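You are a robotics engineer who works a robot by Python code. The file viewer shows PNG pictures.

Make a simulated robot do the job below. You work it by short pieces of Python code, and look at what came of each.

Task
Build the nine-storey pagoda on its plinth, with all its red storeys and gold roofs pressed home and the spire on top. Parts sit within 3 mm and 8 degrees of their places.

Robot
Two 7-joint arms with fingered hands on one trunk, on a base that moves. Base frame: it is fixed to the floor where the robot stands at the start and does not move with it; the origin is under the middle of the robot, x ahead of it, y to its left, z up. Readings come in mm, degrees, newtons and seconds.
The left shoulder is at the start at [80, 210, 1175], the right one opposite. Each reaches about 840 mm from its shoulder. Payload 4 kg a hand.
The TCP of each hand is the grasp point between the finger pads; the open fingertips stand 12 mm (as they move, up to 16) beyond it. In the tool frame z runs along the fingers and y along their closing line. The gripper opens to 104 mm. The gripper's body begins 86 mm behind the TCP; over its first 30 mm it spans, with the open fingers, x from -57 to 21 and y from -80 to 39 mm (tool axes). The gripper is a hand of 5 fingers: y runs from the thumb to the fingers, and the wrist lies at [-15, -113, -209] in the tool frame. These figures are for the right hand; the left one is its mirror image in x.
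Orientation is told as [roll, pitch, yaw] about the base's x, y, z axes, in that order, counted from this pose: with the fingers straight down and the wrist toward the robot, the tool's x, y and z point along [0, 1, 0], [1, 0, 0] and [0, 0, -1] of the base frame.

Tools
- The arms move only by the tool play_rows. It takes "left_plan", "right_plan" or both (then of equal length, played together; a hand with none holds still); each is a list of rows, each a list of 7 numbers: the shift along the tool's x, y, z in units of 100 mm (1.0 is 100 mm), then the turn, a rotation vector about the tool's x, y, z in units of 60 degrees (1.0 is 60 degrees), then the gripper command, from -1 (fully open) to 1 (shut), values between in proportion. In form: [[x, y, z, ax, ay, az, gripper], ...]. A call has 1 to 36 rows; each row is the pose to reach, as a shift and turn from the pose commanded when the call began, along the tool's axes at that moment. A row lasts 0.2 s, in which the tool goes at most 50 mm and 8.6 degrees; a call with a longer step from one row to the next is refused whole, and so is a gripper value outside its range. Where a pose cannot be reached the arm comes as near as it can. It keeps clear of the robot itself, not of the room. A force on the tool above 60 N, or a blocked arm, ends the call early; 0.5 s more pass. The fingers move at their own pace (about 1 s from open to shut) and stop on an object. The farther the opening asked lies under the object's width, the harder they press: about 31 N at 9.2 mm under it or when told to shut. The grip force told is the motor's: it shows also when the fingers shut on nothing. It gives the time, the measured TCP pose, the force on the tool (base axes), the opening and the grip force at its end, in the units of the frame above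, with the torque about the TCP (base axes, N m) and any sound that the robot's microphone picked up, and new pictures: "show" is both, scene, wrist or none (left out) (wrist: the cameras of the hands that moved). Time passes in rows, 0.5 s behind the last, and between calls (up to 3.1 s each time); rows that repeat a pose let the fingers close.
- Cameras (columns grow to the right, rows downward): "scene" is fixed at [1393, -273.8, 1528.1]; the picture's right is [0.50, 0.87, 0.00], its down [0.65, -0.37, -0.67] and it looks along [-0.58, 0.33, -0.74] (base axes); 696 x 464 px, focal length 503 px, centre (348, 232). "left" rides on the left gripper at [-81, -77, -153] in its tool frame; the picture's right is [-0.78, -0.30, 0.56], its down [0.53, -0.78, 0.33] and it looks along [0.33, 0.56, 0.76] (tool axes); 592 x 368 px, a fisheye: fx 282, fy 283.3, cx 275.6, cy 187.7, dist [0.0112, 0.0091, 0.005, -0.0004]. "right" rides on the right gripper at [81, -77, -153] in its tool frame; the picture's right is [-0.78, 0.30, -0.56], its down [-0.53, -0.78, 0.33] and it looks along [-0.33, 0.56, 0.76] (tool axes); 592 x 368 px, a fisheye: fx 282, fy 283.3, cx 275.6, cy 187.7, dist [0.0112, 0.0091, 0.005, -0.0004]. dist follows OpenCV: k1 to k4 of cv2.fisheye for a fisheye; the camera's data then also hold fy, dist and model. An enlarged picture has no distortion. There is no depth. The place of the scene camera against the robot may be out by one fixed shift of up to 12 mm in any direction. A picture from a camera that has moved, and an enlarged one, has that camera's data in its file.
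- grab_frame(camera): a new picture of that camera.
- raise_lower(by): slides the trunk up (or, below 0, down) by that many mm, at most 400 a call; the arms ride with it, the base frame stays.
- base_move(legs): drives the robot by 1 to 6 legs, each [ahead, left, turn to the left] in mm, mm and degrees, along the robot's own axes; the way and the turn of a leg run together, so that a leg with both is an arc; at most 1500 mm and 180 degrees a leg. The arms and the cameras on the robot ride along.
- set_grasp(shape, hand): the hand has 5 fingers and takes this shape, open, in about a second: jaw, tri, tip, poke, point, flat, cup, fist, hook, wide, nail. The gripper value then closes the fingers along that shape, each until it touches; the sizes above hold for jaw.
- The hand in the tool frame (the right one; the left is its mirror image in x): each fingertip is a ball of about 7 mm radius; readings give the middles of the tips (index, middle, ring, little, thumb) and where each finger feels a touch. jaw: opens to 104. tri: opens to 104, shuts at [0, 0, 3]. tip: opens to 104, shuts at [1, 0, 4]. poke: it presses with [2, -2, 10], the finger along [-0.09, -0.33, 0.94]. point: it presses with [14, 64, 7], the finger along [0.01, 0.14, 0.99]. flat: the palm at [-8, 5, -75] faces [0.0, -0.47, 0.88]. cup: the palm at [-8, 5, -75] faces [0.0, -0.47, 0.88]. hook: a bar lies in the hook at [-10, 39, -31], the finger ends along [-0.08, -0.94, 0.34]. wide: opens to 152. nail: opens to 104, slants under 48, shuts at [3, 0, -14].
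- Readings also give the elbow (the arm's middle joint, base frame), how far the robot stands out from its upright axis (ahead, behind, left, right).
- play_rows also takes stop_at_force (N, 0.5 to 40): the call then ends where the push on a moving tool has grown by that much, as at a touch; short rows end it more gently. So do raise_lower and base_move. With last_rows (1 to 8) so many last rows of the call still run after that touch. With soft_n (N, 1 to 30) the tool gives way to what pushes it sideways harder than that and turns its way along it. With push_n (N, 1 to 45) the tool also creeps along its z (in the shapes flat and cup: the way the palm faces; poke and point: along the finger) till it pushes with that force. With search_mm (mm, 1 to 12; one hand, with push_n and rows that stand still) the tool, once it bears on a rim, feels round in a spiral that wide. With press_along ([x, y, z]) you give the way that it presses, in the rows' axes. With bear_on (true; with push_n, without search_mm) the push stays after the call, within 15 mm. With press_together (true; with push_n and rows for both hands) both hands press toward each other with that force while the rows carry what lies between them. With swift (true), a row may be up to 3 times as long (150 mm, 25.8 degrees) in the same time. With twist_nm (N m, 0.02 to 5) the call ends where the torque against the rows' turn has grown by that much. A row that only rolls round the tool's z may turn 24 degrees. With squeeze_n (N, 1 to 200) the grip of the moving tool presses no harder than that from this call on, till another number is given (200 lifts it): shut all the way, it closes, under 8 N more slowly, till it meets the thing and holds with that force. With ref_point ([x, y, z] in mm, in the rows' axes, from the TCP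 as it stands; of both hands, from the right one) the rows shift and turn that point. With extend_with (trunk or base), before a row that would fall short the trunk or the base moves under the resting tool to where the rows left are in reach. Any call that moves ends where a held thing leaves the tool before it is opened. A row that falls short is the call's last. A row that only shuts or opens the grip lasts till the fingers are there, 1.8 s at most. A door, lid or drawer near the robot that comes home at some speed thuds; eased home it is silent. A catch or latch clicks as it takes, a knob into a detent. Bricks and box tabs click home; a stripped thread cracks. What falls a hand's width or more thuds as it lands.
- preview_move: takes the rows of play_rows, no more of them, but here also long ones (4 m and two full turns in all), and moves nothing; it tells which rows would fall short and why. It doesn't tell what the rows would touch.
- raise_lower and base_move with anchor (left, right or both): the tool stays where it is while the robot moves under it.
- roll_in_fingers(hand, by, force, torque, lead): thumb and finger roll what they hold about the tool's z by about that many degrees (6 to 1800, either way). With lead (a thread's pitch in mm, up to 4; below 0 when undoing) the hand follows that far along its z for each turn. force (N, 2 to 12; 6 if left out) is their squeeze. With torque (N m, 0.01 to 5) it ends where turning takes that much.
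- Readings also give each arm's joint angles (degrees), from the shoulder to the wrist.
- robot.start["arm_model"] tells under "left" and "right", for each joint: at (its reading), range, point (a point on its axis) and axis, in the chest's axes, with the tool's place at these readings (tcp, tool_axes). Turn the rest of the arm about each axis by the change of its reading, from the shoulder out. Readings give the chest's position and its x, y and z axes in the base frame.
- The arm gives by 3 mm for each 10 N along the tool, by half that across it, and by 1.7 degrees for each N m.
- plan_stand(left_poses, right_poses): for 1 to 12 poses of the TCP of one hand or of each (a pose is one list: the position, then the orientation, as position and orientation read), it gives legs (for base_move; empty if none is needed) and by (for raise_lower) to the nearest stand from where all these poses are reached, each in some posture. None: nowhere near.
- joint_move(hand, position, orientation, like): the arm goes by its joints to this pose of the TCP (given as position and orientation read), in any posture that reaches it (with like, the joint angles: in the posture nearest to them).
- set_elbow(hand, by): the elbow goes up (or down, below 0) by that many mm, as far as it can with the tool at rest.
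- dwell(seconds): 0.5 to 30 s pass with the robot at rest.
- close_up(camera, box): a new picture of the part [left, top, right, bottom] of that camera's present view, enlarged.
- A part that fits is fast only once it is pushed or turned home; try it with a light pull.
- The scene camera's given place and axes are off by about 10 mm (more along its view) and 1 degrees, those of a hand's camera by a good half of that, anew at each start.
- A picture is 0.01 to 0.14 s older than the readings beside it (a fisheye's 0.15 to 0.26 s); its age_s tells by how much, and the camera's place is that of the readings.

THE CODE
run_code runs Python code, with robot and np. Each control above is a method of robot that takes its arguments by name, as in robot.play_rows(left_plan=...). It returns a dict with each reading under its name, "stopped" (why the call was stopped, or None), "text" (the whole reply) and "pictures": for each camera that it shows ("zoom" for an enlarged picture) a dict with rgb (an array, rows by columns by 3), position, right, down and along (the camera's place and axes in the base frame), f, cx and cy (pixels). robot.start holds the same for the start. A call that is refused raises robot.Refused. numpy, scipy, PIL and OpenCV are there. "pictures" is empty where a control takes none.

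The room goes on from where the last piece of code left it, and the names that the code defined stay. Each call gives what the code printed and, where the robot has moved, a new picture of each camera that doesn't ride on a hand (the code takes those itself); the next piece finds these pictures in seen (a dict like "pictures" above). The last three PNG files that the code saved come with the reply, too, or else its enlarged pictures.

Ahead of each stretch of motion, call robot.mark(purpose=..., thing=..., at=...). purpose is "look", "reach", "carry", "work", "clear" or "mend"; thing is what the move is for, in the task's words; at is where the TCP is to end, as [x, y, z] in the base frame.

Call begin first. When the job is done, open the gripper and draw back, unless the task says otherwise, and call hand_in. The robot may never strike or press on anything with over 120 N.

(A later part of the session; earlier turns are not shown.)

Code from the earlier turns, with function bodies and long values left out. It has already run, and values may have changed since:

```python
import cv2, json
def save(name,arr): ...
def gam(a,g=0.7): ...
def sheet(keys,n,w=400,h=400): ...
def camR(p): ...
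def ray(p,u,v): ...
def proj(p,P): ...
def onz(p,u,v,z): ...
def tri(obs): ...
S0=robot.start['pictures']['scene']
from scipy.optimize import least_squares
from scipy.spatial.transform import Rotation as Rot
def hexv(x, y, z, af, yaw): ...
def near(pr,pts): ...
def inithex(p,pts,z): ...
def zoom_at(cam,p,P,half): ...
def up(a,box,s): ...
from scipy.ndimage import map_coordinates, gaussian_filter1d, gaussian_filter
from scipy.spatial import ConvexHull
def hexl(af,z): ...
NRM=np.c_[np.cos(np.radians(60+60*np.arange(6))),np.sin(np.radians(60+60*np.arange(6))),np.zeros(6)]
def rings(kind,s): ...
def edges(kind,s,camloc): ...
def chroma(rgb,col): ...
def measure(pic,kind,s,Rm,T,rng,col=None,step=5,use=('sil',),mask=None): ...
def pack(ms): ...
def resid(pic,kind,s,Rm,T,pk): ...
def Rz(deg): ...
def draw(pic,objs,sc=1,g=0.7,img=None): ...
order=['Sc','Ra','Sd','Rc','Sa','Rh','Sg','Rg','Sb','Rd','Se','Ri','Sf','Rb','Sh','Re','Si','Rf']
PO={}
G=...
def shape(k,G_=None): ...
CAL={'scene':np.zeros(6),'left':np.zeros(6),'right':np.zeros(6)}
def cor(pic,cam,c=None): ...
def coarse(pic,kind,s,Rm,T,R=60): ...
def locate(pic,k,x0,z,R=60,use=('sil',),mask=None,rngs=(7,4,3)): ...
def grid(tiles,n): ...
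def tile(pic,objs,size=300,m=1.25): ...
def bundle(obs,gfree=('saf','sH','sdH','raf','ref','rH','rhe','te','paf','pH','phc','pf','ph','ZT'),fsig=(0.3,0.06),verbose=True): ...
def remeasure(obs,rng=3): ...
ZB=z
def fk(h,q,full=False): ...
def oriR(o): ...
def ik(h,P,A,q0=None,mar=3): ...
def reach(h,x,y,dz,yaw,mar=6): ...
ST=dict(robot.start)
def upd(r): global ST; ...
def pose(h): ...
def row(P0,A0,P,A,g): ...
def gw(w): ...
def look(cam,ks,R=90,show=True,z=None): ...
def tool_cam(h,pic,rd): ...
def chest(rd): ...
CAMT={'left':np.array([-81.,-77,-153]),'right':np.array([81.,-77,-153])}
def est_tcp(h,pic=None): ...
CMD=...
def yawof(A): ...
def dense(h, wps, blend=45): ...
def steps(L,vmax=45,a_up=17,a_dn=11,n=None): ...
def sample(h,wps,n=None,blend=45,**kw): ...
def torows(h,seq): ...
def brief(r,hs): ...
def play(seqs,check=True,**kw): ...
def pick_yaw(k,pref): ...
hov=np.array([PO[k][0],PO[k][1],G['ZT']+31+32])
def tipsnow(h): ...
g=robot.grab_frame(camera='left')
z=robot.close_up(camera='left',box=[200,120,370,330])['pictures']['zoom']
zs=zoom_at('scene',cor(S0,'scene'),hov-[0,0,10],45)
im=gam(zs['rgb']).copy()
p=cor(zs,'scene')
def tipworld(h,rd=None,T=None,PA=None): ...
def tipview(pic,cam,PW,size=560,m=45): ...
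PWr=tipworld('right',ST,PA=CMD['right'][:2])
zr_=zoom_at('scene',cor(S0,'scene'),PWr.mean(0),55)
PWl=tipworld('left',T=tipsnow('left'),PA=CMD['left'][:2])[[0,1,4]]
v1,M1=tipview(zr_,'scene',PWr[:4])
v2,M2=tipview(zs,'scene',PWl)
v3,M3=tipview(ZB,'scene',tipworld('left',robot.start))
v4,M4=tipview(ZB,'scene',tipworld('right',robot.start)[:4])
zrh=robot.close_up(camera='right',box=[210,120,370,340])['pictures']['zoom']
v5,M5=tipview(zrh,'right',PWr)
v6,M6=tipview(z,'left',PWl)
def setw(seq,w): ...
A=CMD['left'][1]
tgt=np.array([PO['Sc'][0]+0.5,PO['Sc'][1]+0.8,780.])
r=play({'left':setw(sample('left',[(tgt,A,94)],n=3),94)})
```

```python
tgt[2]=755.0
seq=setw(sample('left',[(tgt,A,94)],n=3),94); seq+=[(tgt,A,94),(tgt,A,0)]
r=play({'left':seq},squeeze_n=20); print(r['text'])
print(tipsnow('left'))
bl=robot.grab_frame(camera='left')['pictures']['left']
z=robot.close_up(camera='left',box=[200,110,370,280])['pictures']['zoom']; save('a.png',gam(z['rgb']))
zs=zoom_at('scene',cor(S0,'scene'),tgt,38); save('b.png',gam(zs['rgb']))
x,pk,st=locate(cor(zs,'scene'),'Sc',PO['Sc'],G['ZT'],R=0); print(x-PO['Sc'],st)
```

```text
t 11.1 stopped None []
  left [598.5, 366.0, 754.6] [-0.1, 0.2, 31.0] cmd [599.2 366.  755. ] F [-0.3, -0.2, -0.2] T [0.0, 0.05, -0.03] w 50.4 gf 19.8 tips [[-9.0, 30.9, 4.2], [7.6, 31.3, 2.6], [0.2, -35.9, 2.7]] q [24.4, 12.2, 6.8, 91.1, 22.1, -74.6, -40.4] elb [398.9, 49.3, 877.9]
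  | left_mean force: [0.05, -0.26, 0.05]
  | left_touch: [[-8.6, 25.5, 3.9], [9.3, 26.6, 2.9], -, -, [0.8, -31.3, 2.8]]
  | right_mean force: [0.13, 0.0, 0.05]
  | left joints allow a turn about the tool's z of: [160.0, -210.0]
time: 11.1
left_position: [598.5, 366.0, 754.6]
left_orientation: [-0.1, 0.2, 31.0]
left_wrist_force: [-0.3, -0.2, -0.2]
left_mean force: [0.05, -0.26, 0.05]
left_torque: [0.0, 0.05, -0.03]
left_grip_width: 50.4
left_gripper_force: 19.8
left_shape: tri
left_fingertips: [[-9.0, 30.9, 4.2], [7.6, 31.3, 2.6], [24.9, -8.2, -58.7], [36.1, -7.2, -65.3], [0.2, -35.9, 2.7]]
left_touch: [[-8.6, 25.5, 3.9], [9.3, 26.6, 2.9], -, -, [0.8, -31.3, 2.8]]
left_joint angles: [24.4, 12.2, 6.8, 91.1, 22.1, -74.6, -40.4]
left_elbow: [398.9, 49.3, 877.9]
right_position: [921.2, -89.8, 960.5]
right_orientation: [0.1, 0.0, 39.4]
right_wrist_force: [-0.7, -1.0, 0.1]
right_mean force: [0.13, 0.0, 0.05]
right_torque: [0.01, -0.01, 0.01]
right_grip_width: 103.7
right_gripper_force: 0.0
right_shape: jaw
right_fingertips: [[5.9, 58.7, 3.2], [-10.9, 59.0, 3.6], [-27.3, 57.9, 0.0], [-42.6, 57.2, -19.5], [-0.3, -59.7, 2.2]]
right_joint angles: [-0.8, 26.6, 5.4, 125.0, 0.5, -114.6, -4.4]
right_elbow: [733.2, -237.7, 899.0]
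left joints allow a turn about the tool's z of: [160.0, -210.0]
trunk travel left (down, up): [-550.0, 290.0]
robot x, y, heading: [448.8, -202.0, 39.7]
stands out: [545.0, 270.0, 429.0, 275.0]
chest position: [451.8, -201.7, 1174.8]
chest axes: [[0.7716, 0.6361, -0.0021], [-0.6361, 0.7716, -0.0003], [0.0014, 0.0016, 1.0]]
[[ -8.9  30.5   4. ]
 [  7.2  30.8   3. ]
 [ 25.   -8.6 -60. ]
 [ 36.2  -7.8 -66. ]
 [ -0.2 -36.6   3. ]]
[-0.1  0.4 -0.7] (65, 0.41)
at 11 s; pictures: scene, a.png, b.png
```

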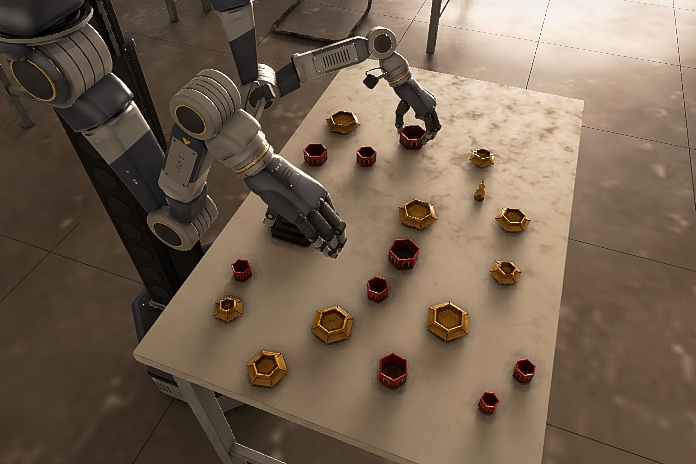

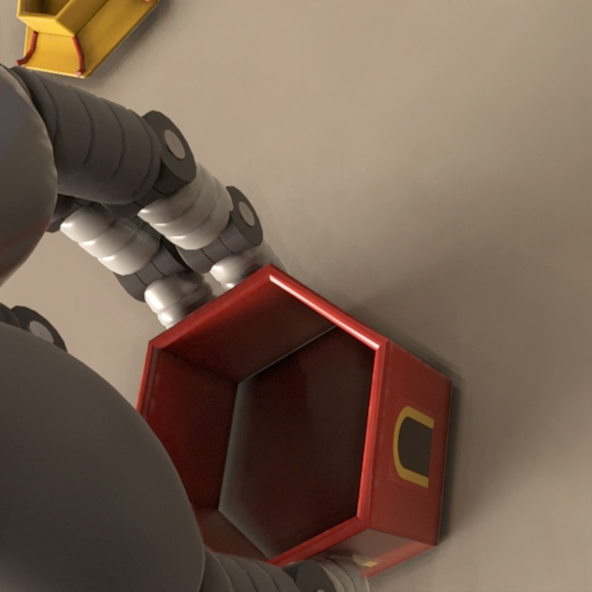

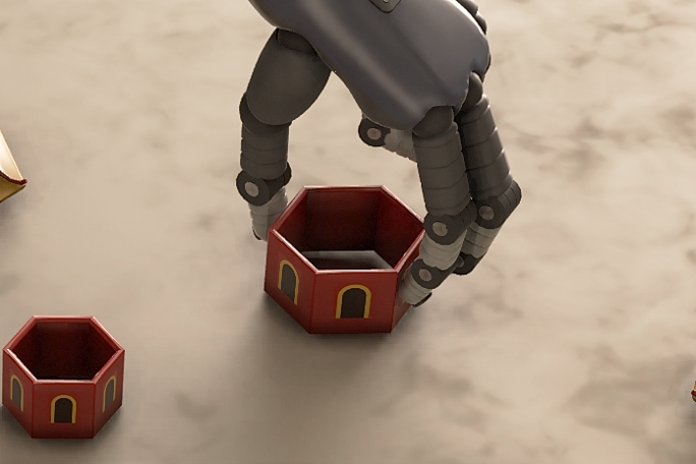

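```python
def zoom_pts(cam,base,PW,m=1.15,minh=24):
    uv=proj(cor(base,cam),PW); c=(uv.max(0)+uv.min(0))/2; half=max(minh,(uv.max(0)-uv.min(0)).max()/2*m); H,W=base['rgb'].shape[:2]
    hx,hy=(half,half) if cam!='scene' else (max(58,half*1.5),max(38.6,half))
    return robot.close_up(camera=cam,box=[float(max(0,c[0]-hx)),float(max(0,c[1]-hy)),float(min(W,c[0]+hx)),float(min(H,c[1]+hy))])['pictures']['zoom']
def objpts(k,Rm,T):
    kind,s=shape(k); return T+np.vstack([v for n,v in rings(kind,s).items() if n not in('pb','pt')])@Rm.T
def pose6(x): return Rot.from_rotvec(np.radians([x[4],x[5],0])).as_matrix()@Rz(x[3]),np.array(x[:3],float)
def fit6(pics,k,x0,sig=(5,5,5,5,2,2),rngs=(14,8,4,3),use=('sil',),masks=None,cov=False,R=0):
    kind,s=shape(k); x=np.array(x0,float); x0=np.array(x0,float); sig=np.array(sig,float)
    if R:
        d=coarse(pics[0],kind,s,*pose6(x),R); c=x[:3]+[0,0,s['H']*.6]; uv=proj(pics[0],c)[0]+d; x[:2]=onz(pics[0],uv[0],uv[1],c[2])[:2]
    for rng in rngs:
        pks=[pack(measure(p,kind,s,*pose6(x),rng,use=use,mask=masks[i] if masks else None)) for i,p in enumerate(pics)]
        for it in range(3):
            rs=np.concatenate([resid(p,kind,s,*pose6(x),pk) for p,pk in zip(pics,pks)])
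            w=0.45/np.sqrt(1+(rs/max(0.8,rng/(2.*(it+1))))**2)
            r=least_squares(lambda x: np.r_[np.concatenate([resid(p,kind,s,*pose6(x),pk) for p,pk in zip(pics,pks)])*w,(x-x0)/sig],x); x=r.x
    sd=np.sqrt(np.diag(np.linalg.inv(r.jac.T@r.jac)))
    rs=[resid(p,kind,s,*pose6(x),pk) for p,pk in zip(pics,pks)]
    return x,pks,dict(n=[len(a) for a in rs],med=[round(float(np.median(np.abs(a))),2) if len(a) else None for a in rs],sd=np.round(sd,2).tolist())
f2=lambda a: np.round(np.array(a,float),2).tolist()
x0=np.r_[PO['Sc'][:2],G['ZT'],PO['Sc'][2],0,0]
zh=zoom_pts('left',bl,objpts('Sc',*pose6(x0))); ph=cor(zh,'left'); ps=cor(zs,'scene')
x,pks,st=fit6([ph],'Sc',x0); print(f2(x),st); print('est',est_tcp('left',bl))
xs,pks2,st=fit6([ps],'Sc',x0,sig=(5,5,.3,5,2,2),rngs=(5,3)); print(f2(xs),st)
Pc=bl['position']-CMD['left'][1]@CAMT['left']; print('in tool (by camera)',f2(CMD['left'][1].T@(x[:3]-Pc)))
save('a.png',np.hstack([tile(ph,[('S',shape('Sc')[1],*pose6(x),pks[0])],600),tile(ps,[('S',shape('Sc')[1],*pose6(xs),pks2[0])],600,m=1.6)]))
```

```text
[599.68, 365.24, 728.43, -29.58, 0.22, -0.05] {'n': [107], 'med': [0.19], 'sd': [0.31, 0.21, 0.19, 0.77, 0.79, 1.51]}
est [[598.5 366.  754.6]
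 [598.  365.  756.2]
 [600.1 365.8 754.2]]
[598.56, 365.41, 726.36, -28.9, -0.6, -0.09] {'n': [65], 'med': [0.39], 'sd': [0.5, 0.46, 0.3, 1.59, 1.05, 0.93]}
in tool (by camera) [-0.43, -1.25, 26.17]
at 11 s; pictures: a.png
```

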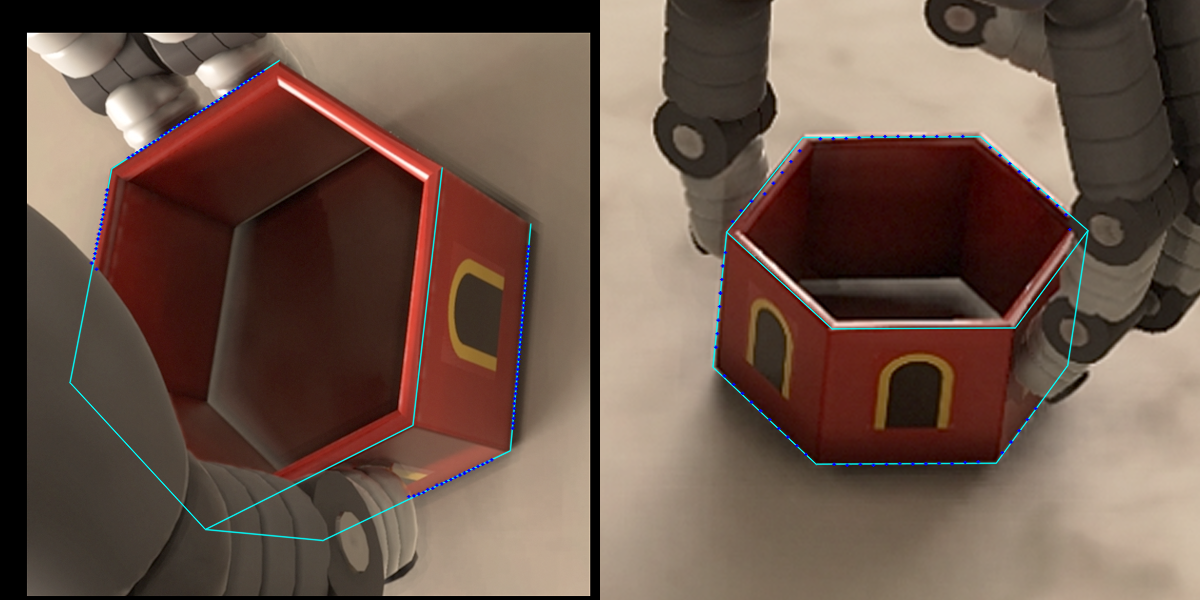

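```python
def edges(kind,s,camloc):
    E=[]; rg=rings(kind,s)
    def facing(r): return [ (camloc-(rg[r][i]+rg[r][(i+1)%6])/2)@NRM[i]/np.linalg.norm(camloc) for i in range(6)]
    if kind=='S':
        f=facing('top')
        for i in range(6):
            j=(i+1)%6
            if f[i]>0: E.append(('bot',i,'bot',j,.08,.92,'sil'))
            else: E.append(('top',i,'top',j,.08,.92,'sil'))
            if f[i]>0.15: E.append(('top',i,'top',j,.1,.9,'rim'))
            if f[i]*f[j]<0: E.append(('top',j,'bot',j,.15,.85,'sil'))
    if kind=='R':
        f=facing('et'); g=facing('top')
        for i in range(6):
            j=(i+1)%6
            mid=(rg['et'][i]+rg['et'][j])/2; d=camloc-mid; d=d/d[2]; q=mid+d*(s['H']-s['he'])
            hid=q@NRM[i]<s['af']/2+1.0
            if f[i]>0: E.append(('eb',i,'eb',j,.13,.87,'sil'))
            elif not hid: E.append(('et',i,'et',j,.13,.87,'sil'))
            if g[i]<0: E.append(('top',i,'top',j,.12,.88,'sil' if q@NRM[i]<s['af']/2-0.5 else 'rim2'))
            else: E.append(('top',i,'top',j,.12,.88,'rim'))
    if kind=='P':
        g=facing('top'); f=facing('pt')
        for i in range(6):
            j=(i+1)%6
            if g[i]<0: E.append(('top',i,'top',j,.1,.9,'sil'))
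            if g[i]>0.02: E.append(('cb',i,'cb',j,.1,.9,'sil'))
            if g[i]>0.02: E.append(('top',i,'top',j,.1,.9,'rim'))
    return E
P,A,_=CMD['left']; yw=yawof(A)
HELD={'left':dict(k='Sc',T=A.T@(x[:3]-Pc),R=A.T@pose6(x)[0])}
ty=yw+((PO['plinth'][2]-x[3]+30)%60-30); print(yw,ty)
At=oriR([0,0,ty]); hov=np.array([PO['plinth'][0],PO['plinth'][1],G['ZT']+G['pH']+18])-At@HELD['left']['T']; print(hov)
robot.mark(purpose='carry',thing='largest red storey',at=hov.tolist())
r=play({'left':setw(sample('left',[([P[0],P[1],830],A,0),([hov[0],hov[1],835],At,0),(hov,At,0)]),0)})
bl=robot.grab_frame(camera='left')['pictures']['left']
Pc=bl['position']-At@CAMT['left']; print(est_tcp('left',bl))
xh0=np.r_[Pc+At@HELD['left']['T'],PO['plinth'][2],0,0]; xt0=np.r_[PO['plinth'][:2],G['ZT'],PO['plinth'][2],0,0]
zh=zoom_pts('left',bl,np.vstack([objpts('Sc',*pose6(xh0)),objpts('plinth',*pose6(xt0))]),m=1.1); ph=cor(zh,'left')
save('a.png',cv2.resize(gam(zh['rgb']),None,fx=1.6,fy=1.6,interpolation=cv2.INTER_CUBIC)); save('b.png',cv2.resize(bl['rgb'],None,fx=2,fy=2,interpolation=cv2.INTER_CUBIC))
```

```text
30.922238816511697 9.449230502204106
[703.4   1.  811.1]
t 14.2 stopped None []
  left [701.7, 0.4, 810.8] [0.0, 0.1, 9.6] cmd [703.4   1.  811.1] F [0.6, 0.1, -1.6] T [-0.02, 0.04, 0.04] w 48.8 gf 20.0 tips [[-9.0, 30.9, 4.2], [7.6, 31.3, 2.6], [-0.9, -36.0, 2.9]] q [-11.7, -8.0, -28.8, 121.1, -9.6, -77.5, 8.1] elb [323.0, -10.7, 882.0]
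  | left_touch: [[-9.3, 26.1, 3.9], [8.6, 26.0, 3.2], -, -, [-1.3, -32.4, 2.8]]
  | left joints allow a turn about the tool's z of: [240.0, -60.0]
[[701.7   0.4 810.8]
 [701.1   0.1 810.8]
 [703.6  -0.7 808.6]]
at 14 s; pictures: scene, a.png, b.png
```

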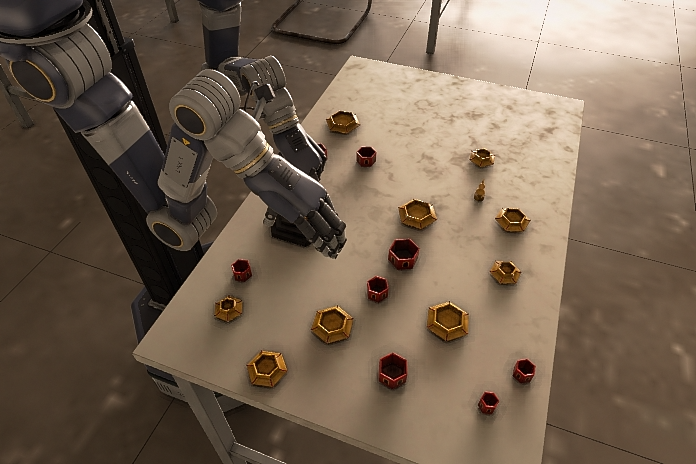

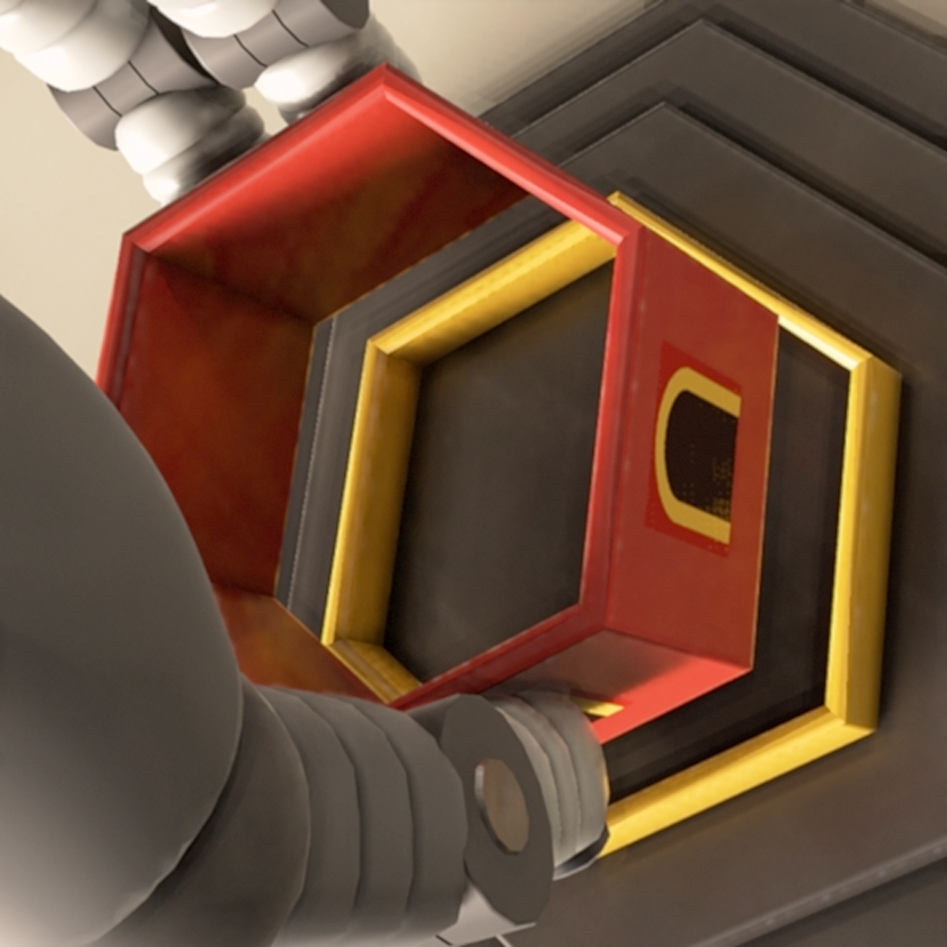

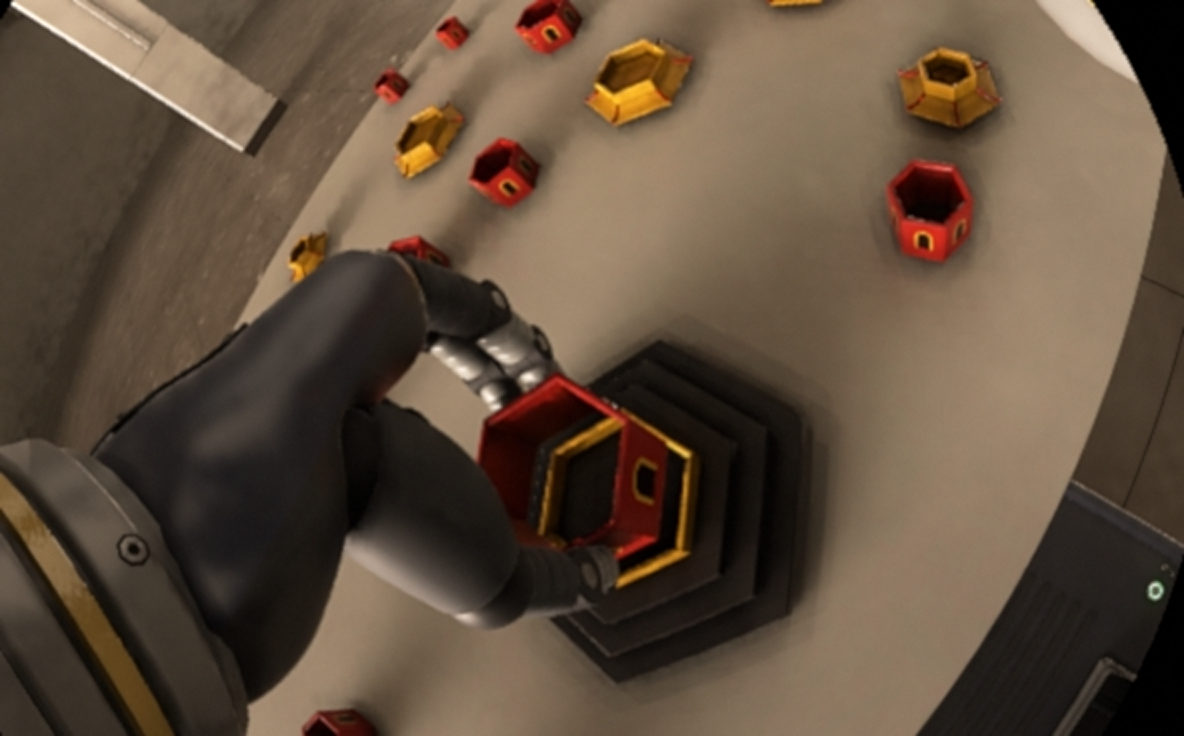

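```python
G['wall']=2.6; G['cw']=2.7
def rings(kind,s):
    if kind=='S': return {'top':hexl(s['af'],s['H']),'bot':hexl(s['af'],0),'ib':hexl(s['af']-2*G['wall'],0),'it':hexl(s['af']-2*G['wall'],s['H'])}
    if kind=='R': return {'top':hexl(s['af'],s['H']),'et':hexl(s['ef'],s['he']),'eb':hexl(s['ef'],s['he']-s['te']),'cb':hexl(s['af'],s['H']-s['hc'])}
    if kind=='P': return {'top':hexl(s['af'],s['H']),'cb':hexl(s['af'],s['H']-s['hc']),'if':hexl(s['af']-2*G['cw'],s['H']-s['hc']),'pb':hexl(s['pf'],0),'pt':hexl(s['pf'],s['ph'])}
_edges0=edges
def edges(kind,s,camloc):
    E=_edges0(kind,s,camloc); rg=rings(kind,s)
    if kind in 'SP':
        nm='ib' if kind=='S' else 'if'
        for i in range(6):
            j=(i+1)%6; ts=np.linspace(.08,.92,15); p=rg[nm][i]+np.outer(ts,rg[nm][j]-rg[nm][i])
            d=camloc-p; q=p+d*((s['H']-p[0,2])/d[:,2])[:,None]
            vis=(q@NRM.T).max(1)<s['af']/2-3.6
            if vis.sum()>=3: E.append((nm,i,nm,j,round(ts[vis].min(),2),round(ts[vis].max(),2),'isil'))
    return E
def chroma(rgb,col):
    a=rgb.astype(float); s=a.sum(-1)+45
    if col=='red': return (a[...,0]-a[...,1])/s*3
    if col=='gold': return (a[...,1]-a[...,2])/s*3*1.25
def measure(pic,kind,s,Rm,T,rng,col=None,step=5,use=('sil',),mask=None):
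    col=col or ('red' if kind=='S' else 'gold')
    camloc=Rm.T@(pic['position']-T); rg=rings(kind,s); out=[]
    img=pic['rgb'].astype(float); H,W=img.shape[:2]
    ts=np.arange(-rng-4,rng+4.01,0.5); cen=proj(pic,T+Rm@np.array([0,0,s['H']*0.5]))[0]
    for e in edges(kind,s,camloc):
        if e[6] not in use: continue
        a3=rg[e[0]][e[1]]; b3=rg[e[2]][e[3]]
        A=proj(pic,T+Rm@a3)[0]; B=proj(pic,T+Rm@b3)[0]
        Ln=np.linalg.norm(B-A)
        if Ln<8: continue
        d=(B-A)/Ln; n=np.array([d[1],-d[0]])
        c2=cen if e[0]!=e[2] else proj(pic,T+Rm@np.array([0,0,a3[2]]))[0]
        if n@((A+B)/2-c2)<0: n=-n
        if e[6]=='isil': n=-n
        m=max(2,int(Ln*(e[5]-e[4])/step))
        for t in np.linspace(e[4],e[5],m):
            p=proj(pic,T+Rm@(a3+(b3-a3)*t))[0]
            if not(rng+6<p[0]<W-rng-6 and rng+6<p[1]<H-rng-6): continue
            if mask is not None and mask[int(p[1]),int(p[0])]: continue
            pts=p[None,None]+ts[None,:,None]*n+np.array([-1.5,-.5,.5,1.5])[:,None,None]*d
            prof=np.stack([map_coordinates(img[...,c],[pts[...,1],pts[...,0]],order=1,mode='nearest').mean(0) for c in range(3)],-1)
            ok=np.abs(ts)<=rng
            g=np.linalg.norm(gaussian_filter1d(prof,1.6,axis=0,order=1),axis=1)*2
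            if e[6] in('sil','isil'):
                ch=chroma(prof,col); gc=-gaussian_filter1d(ch,2.5,order=1)*2
                i0=np.argmax(np.where(ok,gc,-9))
                if gc[i0]<0.035: continue
                i=np.argmax(np.where(np.abs(ts-ts[i0])<=1.5,g,-9))
                if g[i]<2: continue
            else:
                i=np.argmax(np.where(ok,g,-9))
                if g[i]<4: continue
            if i<=0 or i>=len(ts)-1: continue
            den=g[i-1]-2*g[i]+g[i+1]; o=0.5*(g[i-1]-g[i+1])/den if den<0 else 0
            out.append((e,p+n*(ts[i]+0.5*np.clip(o,-1,1))))
    return out
def occl(pic,k,x,dil=6):
    kind,s=shape(k); Rm,T=pose6(x); pr={n:proj(pic,T+v@Rm.T) for n,v in rings(kind,s).items()}; m=np.zeros(pic['rgb'].shape[:2],np.uint8)
    def fill(P): cv2.fillConvexPoly(m,P[ConvexHull(P).vertices].round().astype(np.int32),1)
    if kind=='S':
        for i in range(6):
            j=(i+1)%6; fill(np.array([pr[n][q] for n in pr for q in (i,j)]))
    else: fill(np.vstack([pr[n] for n in pr if n not in('pb','pt')]))
    return cv2.dilate(m,np.ones((2*dil+1,2*dil+1),np.uint8))
xh,pkh,st=fit6([ph],'Sc',xh0); print('held',f2(xh),st)
kind,s=shape('Sc'); pk=pack(measure(ph,kind,s,*pose6(xh),8,use=('isil',))); print([ (e[:2],f2(np.median(resid(ph,kind,s,*pose6(xh),[(e,p)])))) for e,p in pk], 'px/mm',ph['f']/np.linalg.norm(xh[:3]-ph['position']))
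m=occl(ph,'Sc',xh)
xt,pkt,st=fit6([ph],'plinth',xt0,sig=(5,5,5,3,.15,.15),masks=[m],rngs=(22,10,4,3)); print('target',f2(xt),st)
kind,s=shape('plinth'); pk2=pack(measure(ph,kind,s,*pose6(xt),6,use=('isil',),mask=m)); print([ (e[:2],f2(np.median(resid(ph,kind,s,*pose6(xt),[(e,p)])))) for e,p in pk2])
save('a.png',draw(ph,[('S',shape('Sc')[1],*pose6(xh),pkh[0]+pk),('P',s,*pose6(xt),pkt[0]+pk2)],sc=2))
```

```text
held [702.83, -1.97, 782.75, 8.79, -0.24, -0.95] {'n': [148], 'med': [0.27], 'sd': [0.16, 0.14, 0.21, 0.28, 0.52, 0.61]}
[(('ib', 0), 0.19), (('ib', 1), -0.42), (('ib', 5), 3.94)] px/mm 5.944404011309303
target [702.04, -0.71, 722.56, 8.88, -0.01, -0.01] {'n': [141], 'med': [0.02], 'sd': [0.14, 0.17, 0.26, 0.24, 0.14, 0.14]}
[(('if', 0), -0.4), (('if', 1), -0.27), (('if', 5), -0.71)]
at 14 s; pictures: a.png
```

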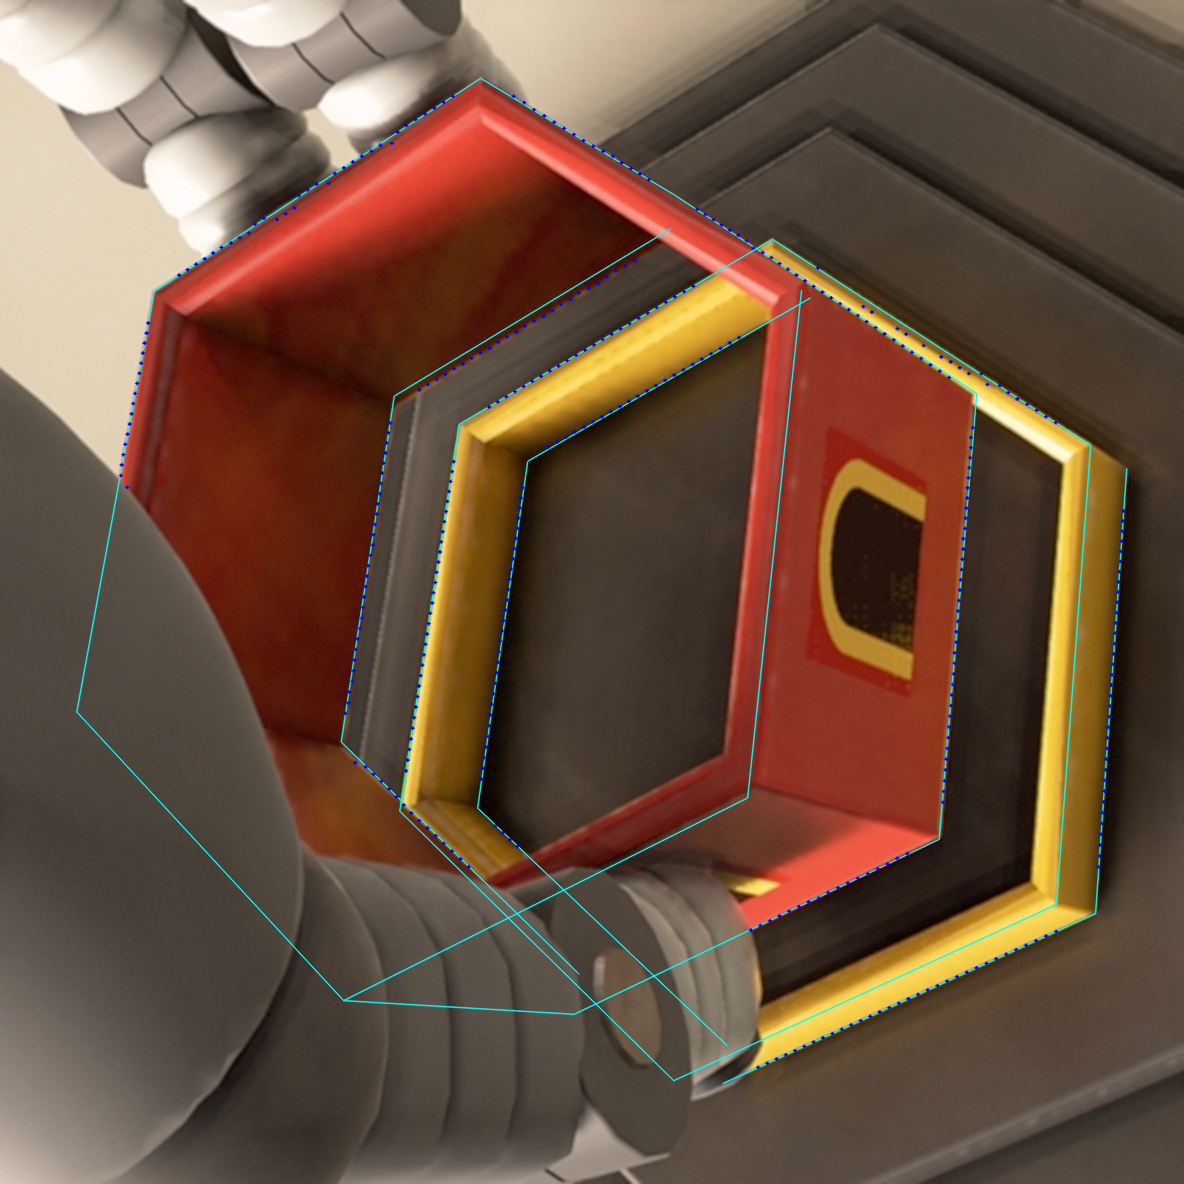

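```python
xh,pkh,st=fit6([ph],'Sc',xh,use=('sil','isil'),rngs=(6,4,3)); print('held',f2(xh),st)
xt,pkt,st=fit6([ph],'plinth',xt,sig=(5,5,5,3,.15,.15),masks=[occl(ph,'Sc',xh)],use=('sil','isil'),rngs=(4,3)); print('target',f2(xt),st)
P,A,_=CMD['left']; d=xt[:2]-xh[:2]; gap=xh[2]-(xt[2]+G['pH']); dy=xt[3]-xh[3]; print(d,gap,dy)
A2=Rz(dy)@A; P2=P+np.r_[d,0]
zs_=[7,13,gap-3,gap-1,gap+1,gap+3,gap+5]
seq=[(P+np.r_[d*min(1,(i+1)/2),-z_],A2,0) for i,z_ in enumerate(zs_)]
robot.mark(purpose='carry',thing='largest red storey',at=(P2-[0,0,gap+9]).tolist())
r=play({'left':seq},stop_at_force=5)
```

```text
held [702.73, -1.98, 782.77, 8.97, -0.26, -0.4] {'n': [219], 'med': [0.36], 'sd': [0.1, 0.1, 0.19, 0.25, 0.23, 0.33]}
target [702.07, -0.73, 722.62, 8.87, -0.0, -0.05] {'n': [206], 'med': [0.2], 'sd': [0.13, 0.16, 0.25, 0.21, 0.14, 0.14]}
[-0.7  1.2] 19.627355710122515 -0.10288220177898388
t 16.0 stopped stopped in row 6 (left hand): the force on the tool changed by as much as was asked; the commanded pose now lies on the row's line, as far along as the tool got []
  left [702.4, 0.6, 794.3] [0.0, 0.0, 9.5] cmd [702.8   2.3 786.4] F [0.5, 0.2, -0.2] T [-0.03, 0.0, 0.01] w 48.3 gf 19.5 tips [[-8.8, 30.1, 4.7], [8.9, 30.3, 3.7], [-1.3, -37.2, 3.6]] q [-11.4, -10.1, -27.9, 119.1, -9.5, -73.2, 7.0] elb [312.9, -18.0, 883.9]
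  | left_touch: [[-9.1, 25.8, 3.8], [9.2, 26.4, 3.1], -, -, [-1.1, -33.0, 3.5]]
  | left joints allow a turn about the tool's z of: [240.0, -60.0]
  | stopped in row 6 (left hand): the force on the tool changed by as much as was asked; the commanded pose now lies on the row's line, as far along as the tool got
at 16 s; pictures: scene
```

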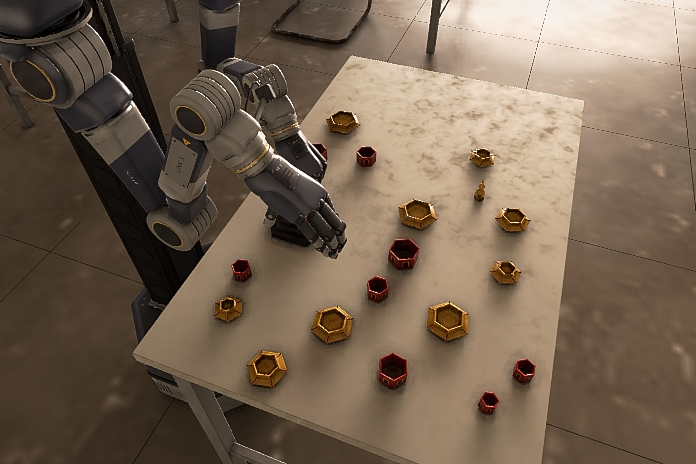

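```python
bl=robot.grab_frame(camera='left')['pictures']['left']; print(est_tcp('left',bl))
Pc2=bl['position']-At@CAMT['left']
xh0=xh.copy(); xh0[:3]+=Pc2-Pc; xt0=xt.copy()
zh=zoom_pts('left',bl,np.vstack([objpts('Sc',*pose6(xh0)),objpts('plinth',*pose6(xt0))]),m=1.1); ph=cor(zh,'left')
xh2,pkh,st=fit6([ph],'Sc',xh0,rngs=(14,8,4,3)); print('held',f2(xh2),st)
xt2,pkt,st=fit6([ph],'plinth',xt0,sig=(5,5,5,3,.15,.15),masks=[occl(ph,'Sc',xh2)],rngs=(22,10,4,3)); print('target',f2(xt2),st)
print(xt2[:2]-xh2[:2],xh2[2]-xt2[2]-G['pH'])
save('a.png',draw(ph,[('S',shape('Sc')[1],*pose6(xh2),pkh[0]),('P',shape('plinth')[1],*pose6(xt2),pkt[0])],sc=1.6)); save('b.png',cv2.resize(gam(zh['rgb']),None,fx=1.6,fy=1.6,interpolation=cv2.INTER_CUBIC))
```

```text
[[702.4   0.6 794.3]
 [701.4   0.6 795.1]
 [703.8   1.4 792.8]]
held [700.15, -1.03, 769.69, 8.16, -3.06, 1.86] {'n': [150], 'med': [0.8], 'sd': [0.22, 0.19, 0.29, 0.34, 0.53, 0.7]}
target [702.31, 0.61, 726.88, 8.88, -0.0, -0.05] {'n': [94], 'med': [0.04], 'sd': [0.2, 0.21, 0.64, 0.26, 0.15, 0.15]}
[2.2 1.6] 2.2969513652530793
at 16 s; pictures: a.png, b.png
```

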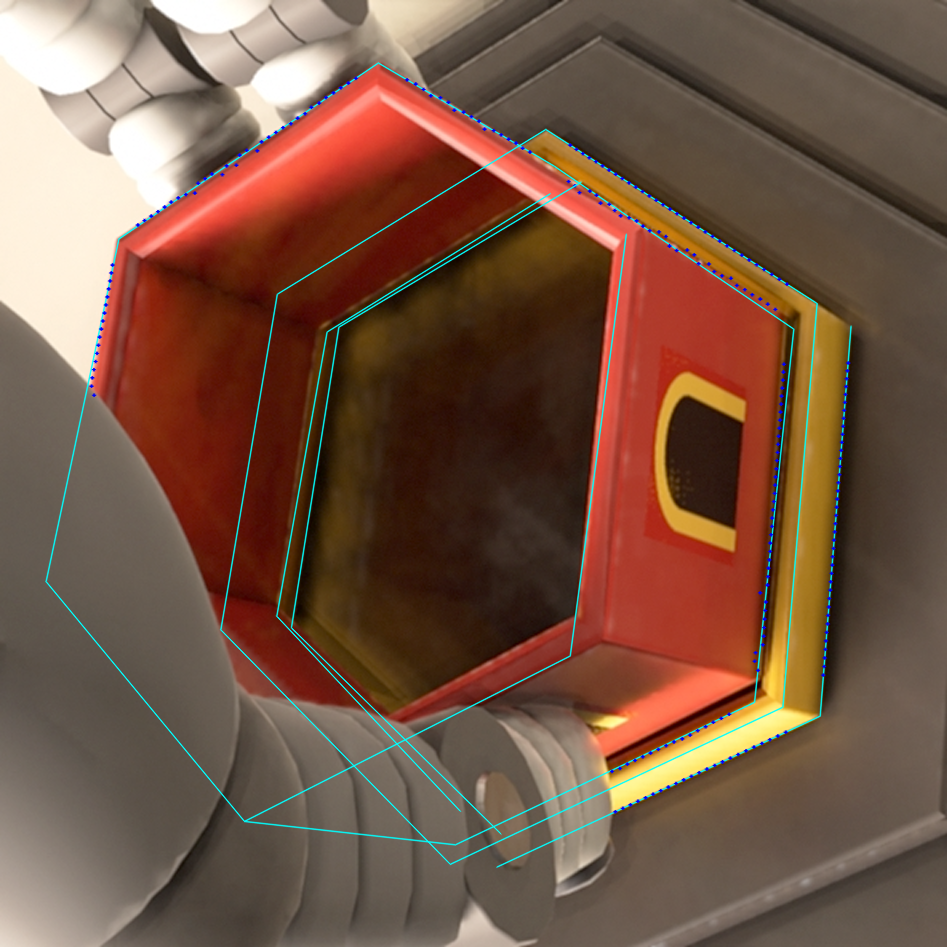

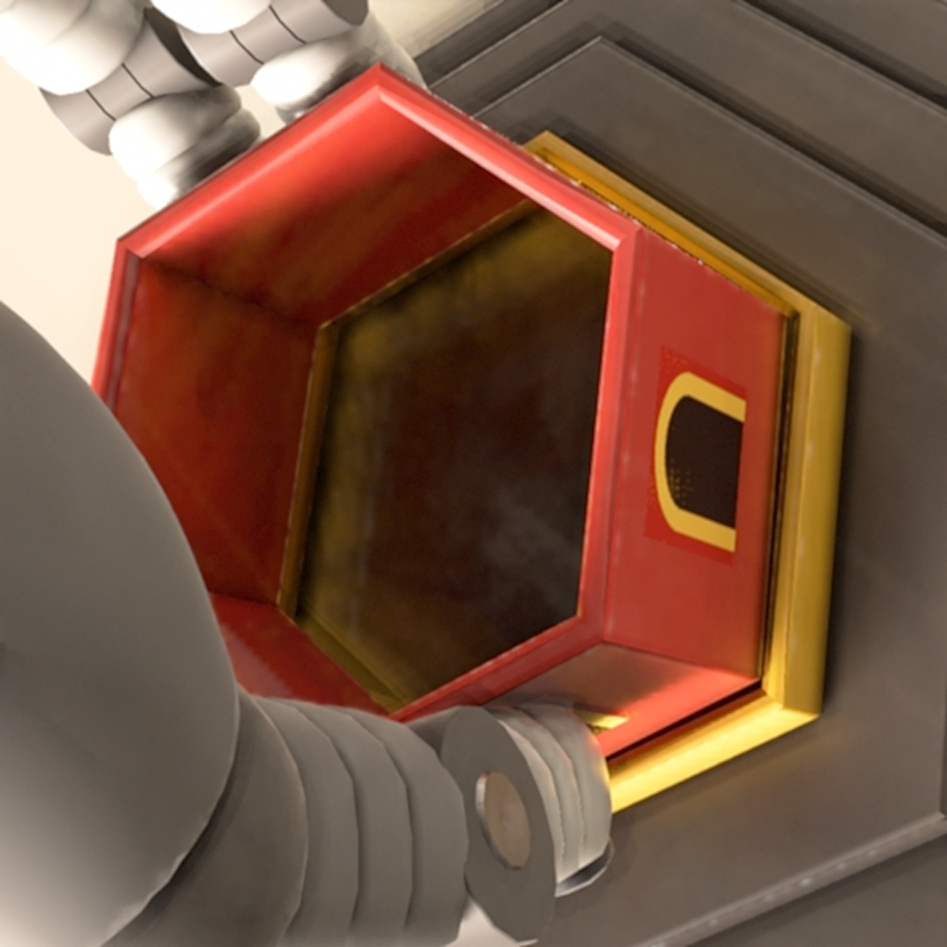

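```python
xh2,pkh,st=fit6([ph],'Sc',xh0,sig=(1,1,1,1,.7,.7),rngs=(5,3,2)); print('held',f2(xh2),st,'moved in hand',f2(xh2-xh0))
# plinth steps as extra straight edges: fit camera-to-plinth from the collar only, at several assumed heights
for zz_ in (723.5,724.5,725.5,726.5):
    x0=xt.copy(); x0[2]=zz_
    xt2,pkt,st=fit6([ph],'plinth',x0,sig=(5,5,.02,3,.1,.1),masks=[occl(ph,'Sc',xh2)],rngs=(22,10,4,3)); print('target',f2(xt2),st,'offset',f2(xt2[:2]-xh2[:2]),'gap',round(xh2[2]-xt2[2]-G['pH'],1))
save('a.png',draw(ph,[('S',shape('Sc')[1],*pose6(xh2),pkh[0])],sc=1.6))
```

```text
held [702.32, 0.49, 766.92, 9.6, -0.31, -0.24] {'n': [140], 'med': [0.21], 'sd': [0.17, 0.14, 0.23, 0.27, 0.44, 0.48]} moved in hand [-0.22, 0.26, 0.05, 0.63, -0.05, 0.15]
target [702.86, 1.85, 723.5, 8.94, -0.0, -0.06] {'n': [93], 'med': [0.26], 'sd': [0.1, 0.1, 0.02, 0.32, 0.1, 0.1]} offset [0.54, 1.37] gap 2.9
target [702.96, 1.27, 724.5, 8.55, -0.01, -0.05] {'n': [93], 'med': [0.88], 'sd': [0.11, 0.1, 0.02, 0.32, 0.1, 0.1]} offset [0.65, 0.78] gap 1.9
target [702.68, 0.98, 725.5, 8.73, -0.01, -0.05] {'n': [93], 'med': [0.49], 'sd': [0.1, 0.09, 0.02, 0.28, 0.1, 0.1]} offset [0.37, 0.5] gap 0.9
target [702.42, 0.71, 726.5, 8.84, -0.01, -0.05] {'n': [94], 'med': [0.09], 'sd': [0.09, 0.09, 0.02, 0.25, 0.1, 0.1]} offset [0.1, 0.23] gap -0.1
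at 16 s; pictures: a.png
```

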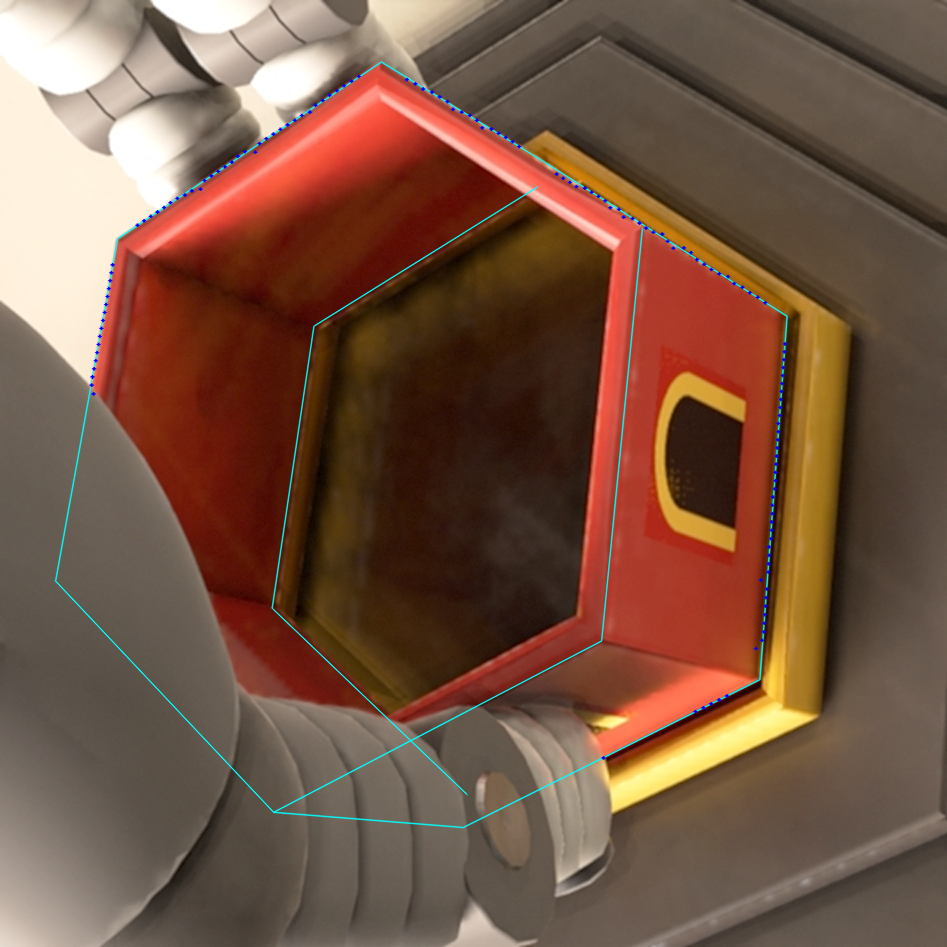

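```python
bl,ol,tl=look('left',[k for k in order if k!='Sc'],R=60)
save('b.png',grid(tl,6))
def campose(obs,cam,sig=(2,2,2,.2,.2,.2)):
    def f(c): return np.concatenate([resid(cor(pic,cam,CAL[cam]+c),*shape(k),Rz(PO[k][2]),np.array([PO[k][0],PO[k][1],G['ZT']]),pk)/max(1,pic['f']/1700) for _,_,pic,k,pk in obs])
    c=np.zeros(6)
    for it in range(5):
        w=0.45/np.sqrt(1+(f(c)/(30 if it==0 else 1.0))**2); r=least_squares(lambda c:np.r_[f(c)*w,c/np.array(sig)],c); c=r.x
    return c,np.median(np.abs(f(c))),np.sqrt(np.diag(np.linalg.inv(r.jac.T@r.jac)))
c,med,sd=campose(ol,'left'); print(f2(c),med,f2(sd))
ph2=cor(zh,'left',CAL['left']+c); print('camera moved by',ph2['position']-ph['position'])
x0=xh0.copy(); x0[:3]+=ph2['position']-ph['position']
xh3,pkh,st=fit6([ph2],'Sc',x0,sig=(3,3,3,1,.7,.7),rngs=(5,3,2)); print('held',f2(xh3),st)
xt3,pkt,st=fit6([ph2],'plinth',np.r_[PO['plinth'][:2],G['ZT'],8.9,0,0],sig=(5,5,.02,3,.1,.1),masks=[occl(ph2,'Sc',xh3)],rngs=(15,8,4,3)); print('target',f2(xt3),st,PO['plinth'])
```

```text
left Sd [ 1.   0.8 -0. ] (76, 0.35)
numpy/_core/fromnumeric.py:3860: RuntimeWarning: Mean of empty slice.
  return _methods._mean(a, axis=axis, dtype=dtype,
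numpy/_core/_methods.py:144: RuntimeWarning: invalid value encountered in scalar divide
  ret = ret.dtype.type(ret / rcount)
left Rc [  3.8 -17.2   0. ] (0, nan)
left Rh [0.7 0.4 0.1] (115, 1.15)
left Rg [0.7 0.1 0.3] (151, 1.18)
left Rd [24.6 18.3  0. ] (0, nan)
left Se [1.1 0.4 0.1] (148, 0.48)
left Sf [0.3 0.1 0.1] (183, 0.24)
left Rb [20.3 43.7 -0.1] (0, nan)
left Sh [ 2.9  1.1 -0.5] (80, 0.43)
left Re [ 0.8  0.6 -0.2] (64, 1.49)
left Rf [ 0.2 -0.  -0.2] (114, 1.04)
[0.3, -0.07, -0.05, 0.06, -0.01, 0.01] 0.5966452311084713 [0.14, 0.12, 0.08, 0.02, 0.02, 0.02]
camera moved by [-0.  -0.3 -0.1]
held [702.07, 0.21, 766.76, 9.64, -0.31, -0.23] {'n': [141], 'med': [0.19], 'sd': [0.17, 0.14, 0.23, 0.28, 0.45, 0.49]}
target [702.12, 0.43, 726.37, 8.89, -0.0, 0.0] {'n': [94], 'med': [0.06], 'sd': [0.09, 0.09, 0.02, 0.25, 0.1, 0.1]} [702.3   0.4   8.9]
at 16 s; pictures: b.png
```

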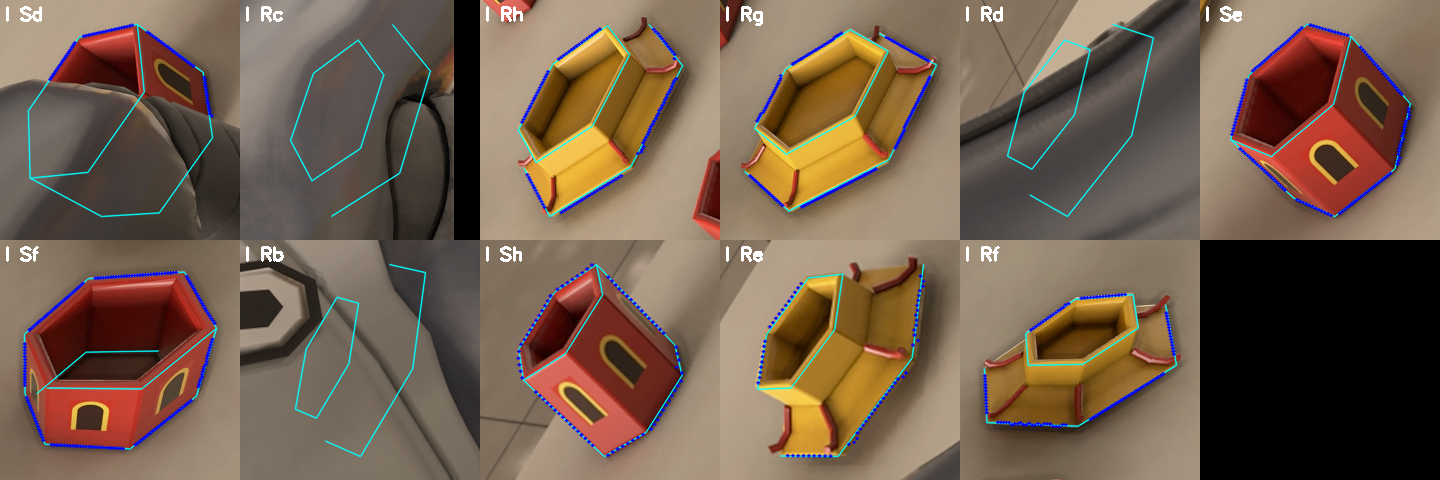

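```python
def still(h,n,w=None): return [[0,0,0,0,0,0,gw(CMD[h][2] if w is None else w)]]*n
robot.mark(purpose='work',thing='largest red storey',at=[702.8,2.0,785.0])
r=upd(robot.play_rows(left_plan=still('left',2),push_n=15,search_mm=2)); brief(r,['left'])
```

```text
t 18.3 stopped stopped in row 2 (left hand): it sank and bears again, or is held from two sides; the commanded pose is now the measured one [('heard', 'snap')]
  left [703.3, 0.9, 786.6] [0.0, 0.9, 9.6] cmd [702.8   2.3 786.4] F [-2.5, -1.7, 4.6] T [0.01, -0.04, 0.03] w 48.0 gf 20.2 tips [[-8.8, 30.1, 4.7], [8.9, 30.3, 3.7], [-1.3, -37.2, 3.6]] q [-11.4, -9.8, -27.9, 117.5, -9.5, -72.8, 7.5] elb [314.9, -15.8, 881.6]
  | left_mean force: [-0.03, -0.95, 6.05]
  | left_touch: [[-9.5, 25.1, 3.2], [8.1, 26.0, 3.8], -, -, [-0.6, -33.0, 3.3]]
  | right_mean force: [-0.23, -0.02, 0.05]
  | left joints allow a turn about the tool's z of: [230.0, -60.0]
  | the left tool went since the first touch: [0.8, -0.1, -0.3]
  | heard: snap
  | stopped in row 2 (left hand): it sank and bears again, or is held from two sides; the commanded pose is now the measured one
at 18 s; pictures: scene
```

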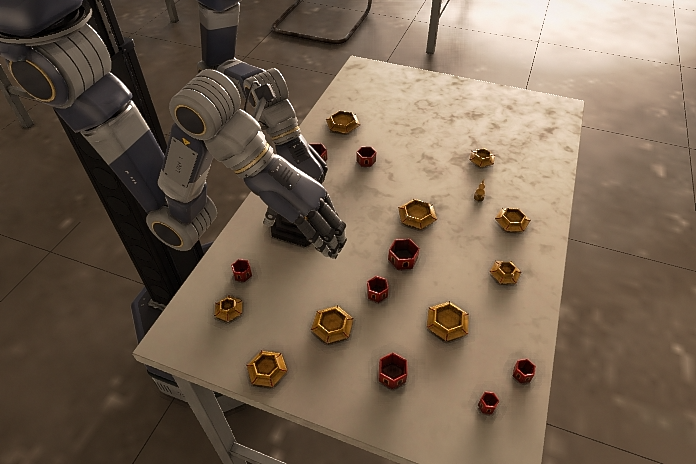

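```python
bl=robot.grab_frame(camera='left')['pictures']['left']; E=est_tcp('left',bl); print(E)
TX=PO['plinth'].copy()
xs0=np.r_[TX[:2],G['ZT']+G['pH']-G['phc'],TX[2],0,0]
zh=zoom_pts('left',bl,np.vstack([objpts('Sc',*pose6(xs0)),objpts('plinth',*pose6(xt0))]),m=1.1); ph=cor(zh,'left')
kind,s=shape('Sc')
save('a.png',np.hstack([gam(zh['rgb']),draw(ph,[('S',s,*pose6(xs0),None),('P',shape('plinth')[1],*pose6(np.r_[TX[:2],G['ZT'],TX[2],0,0]),None)])]))
```

```text
[[703.3   0.9 786.6]
 [702.6  -0.  786.8]
 [703.1   1.5 785.5]]
at 18 s; pictures: a.png
```

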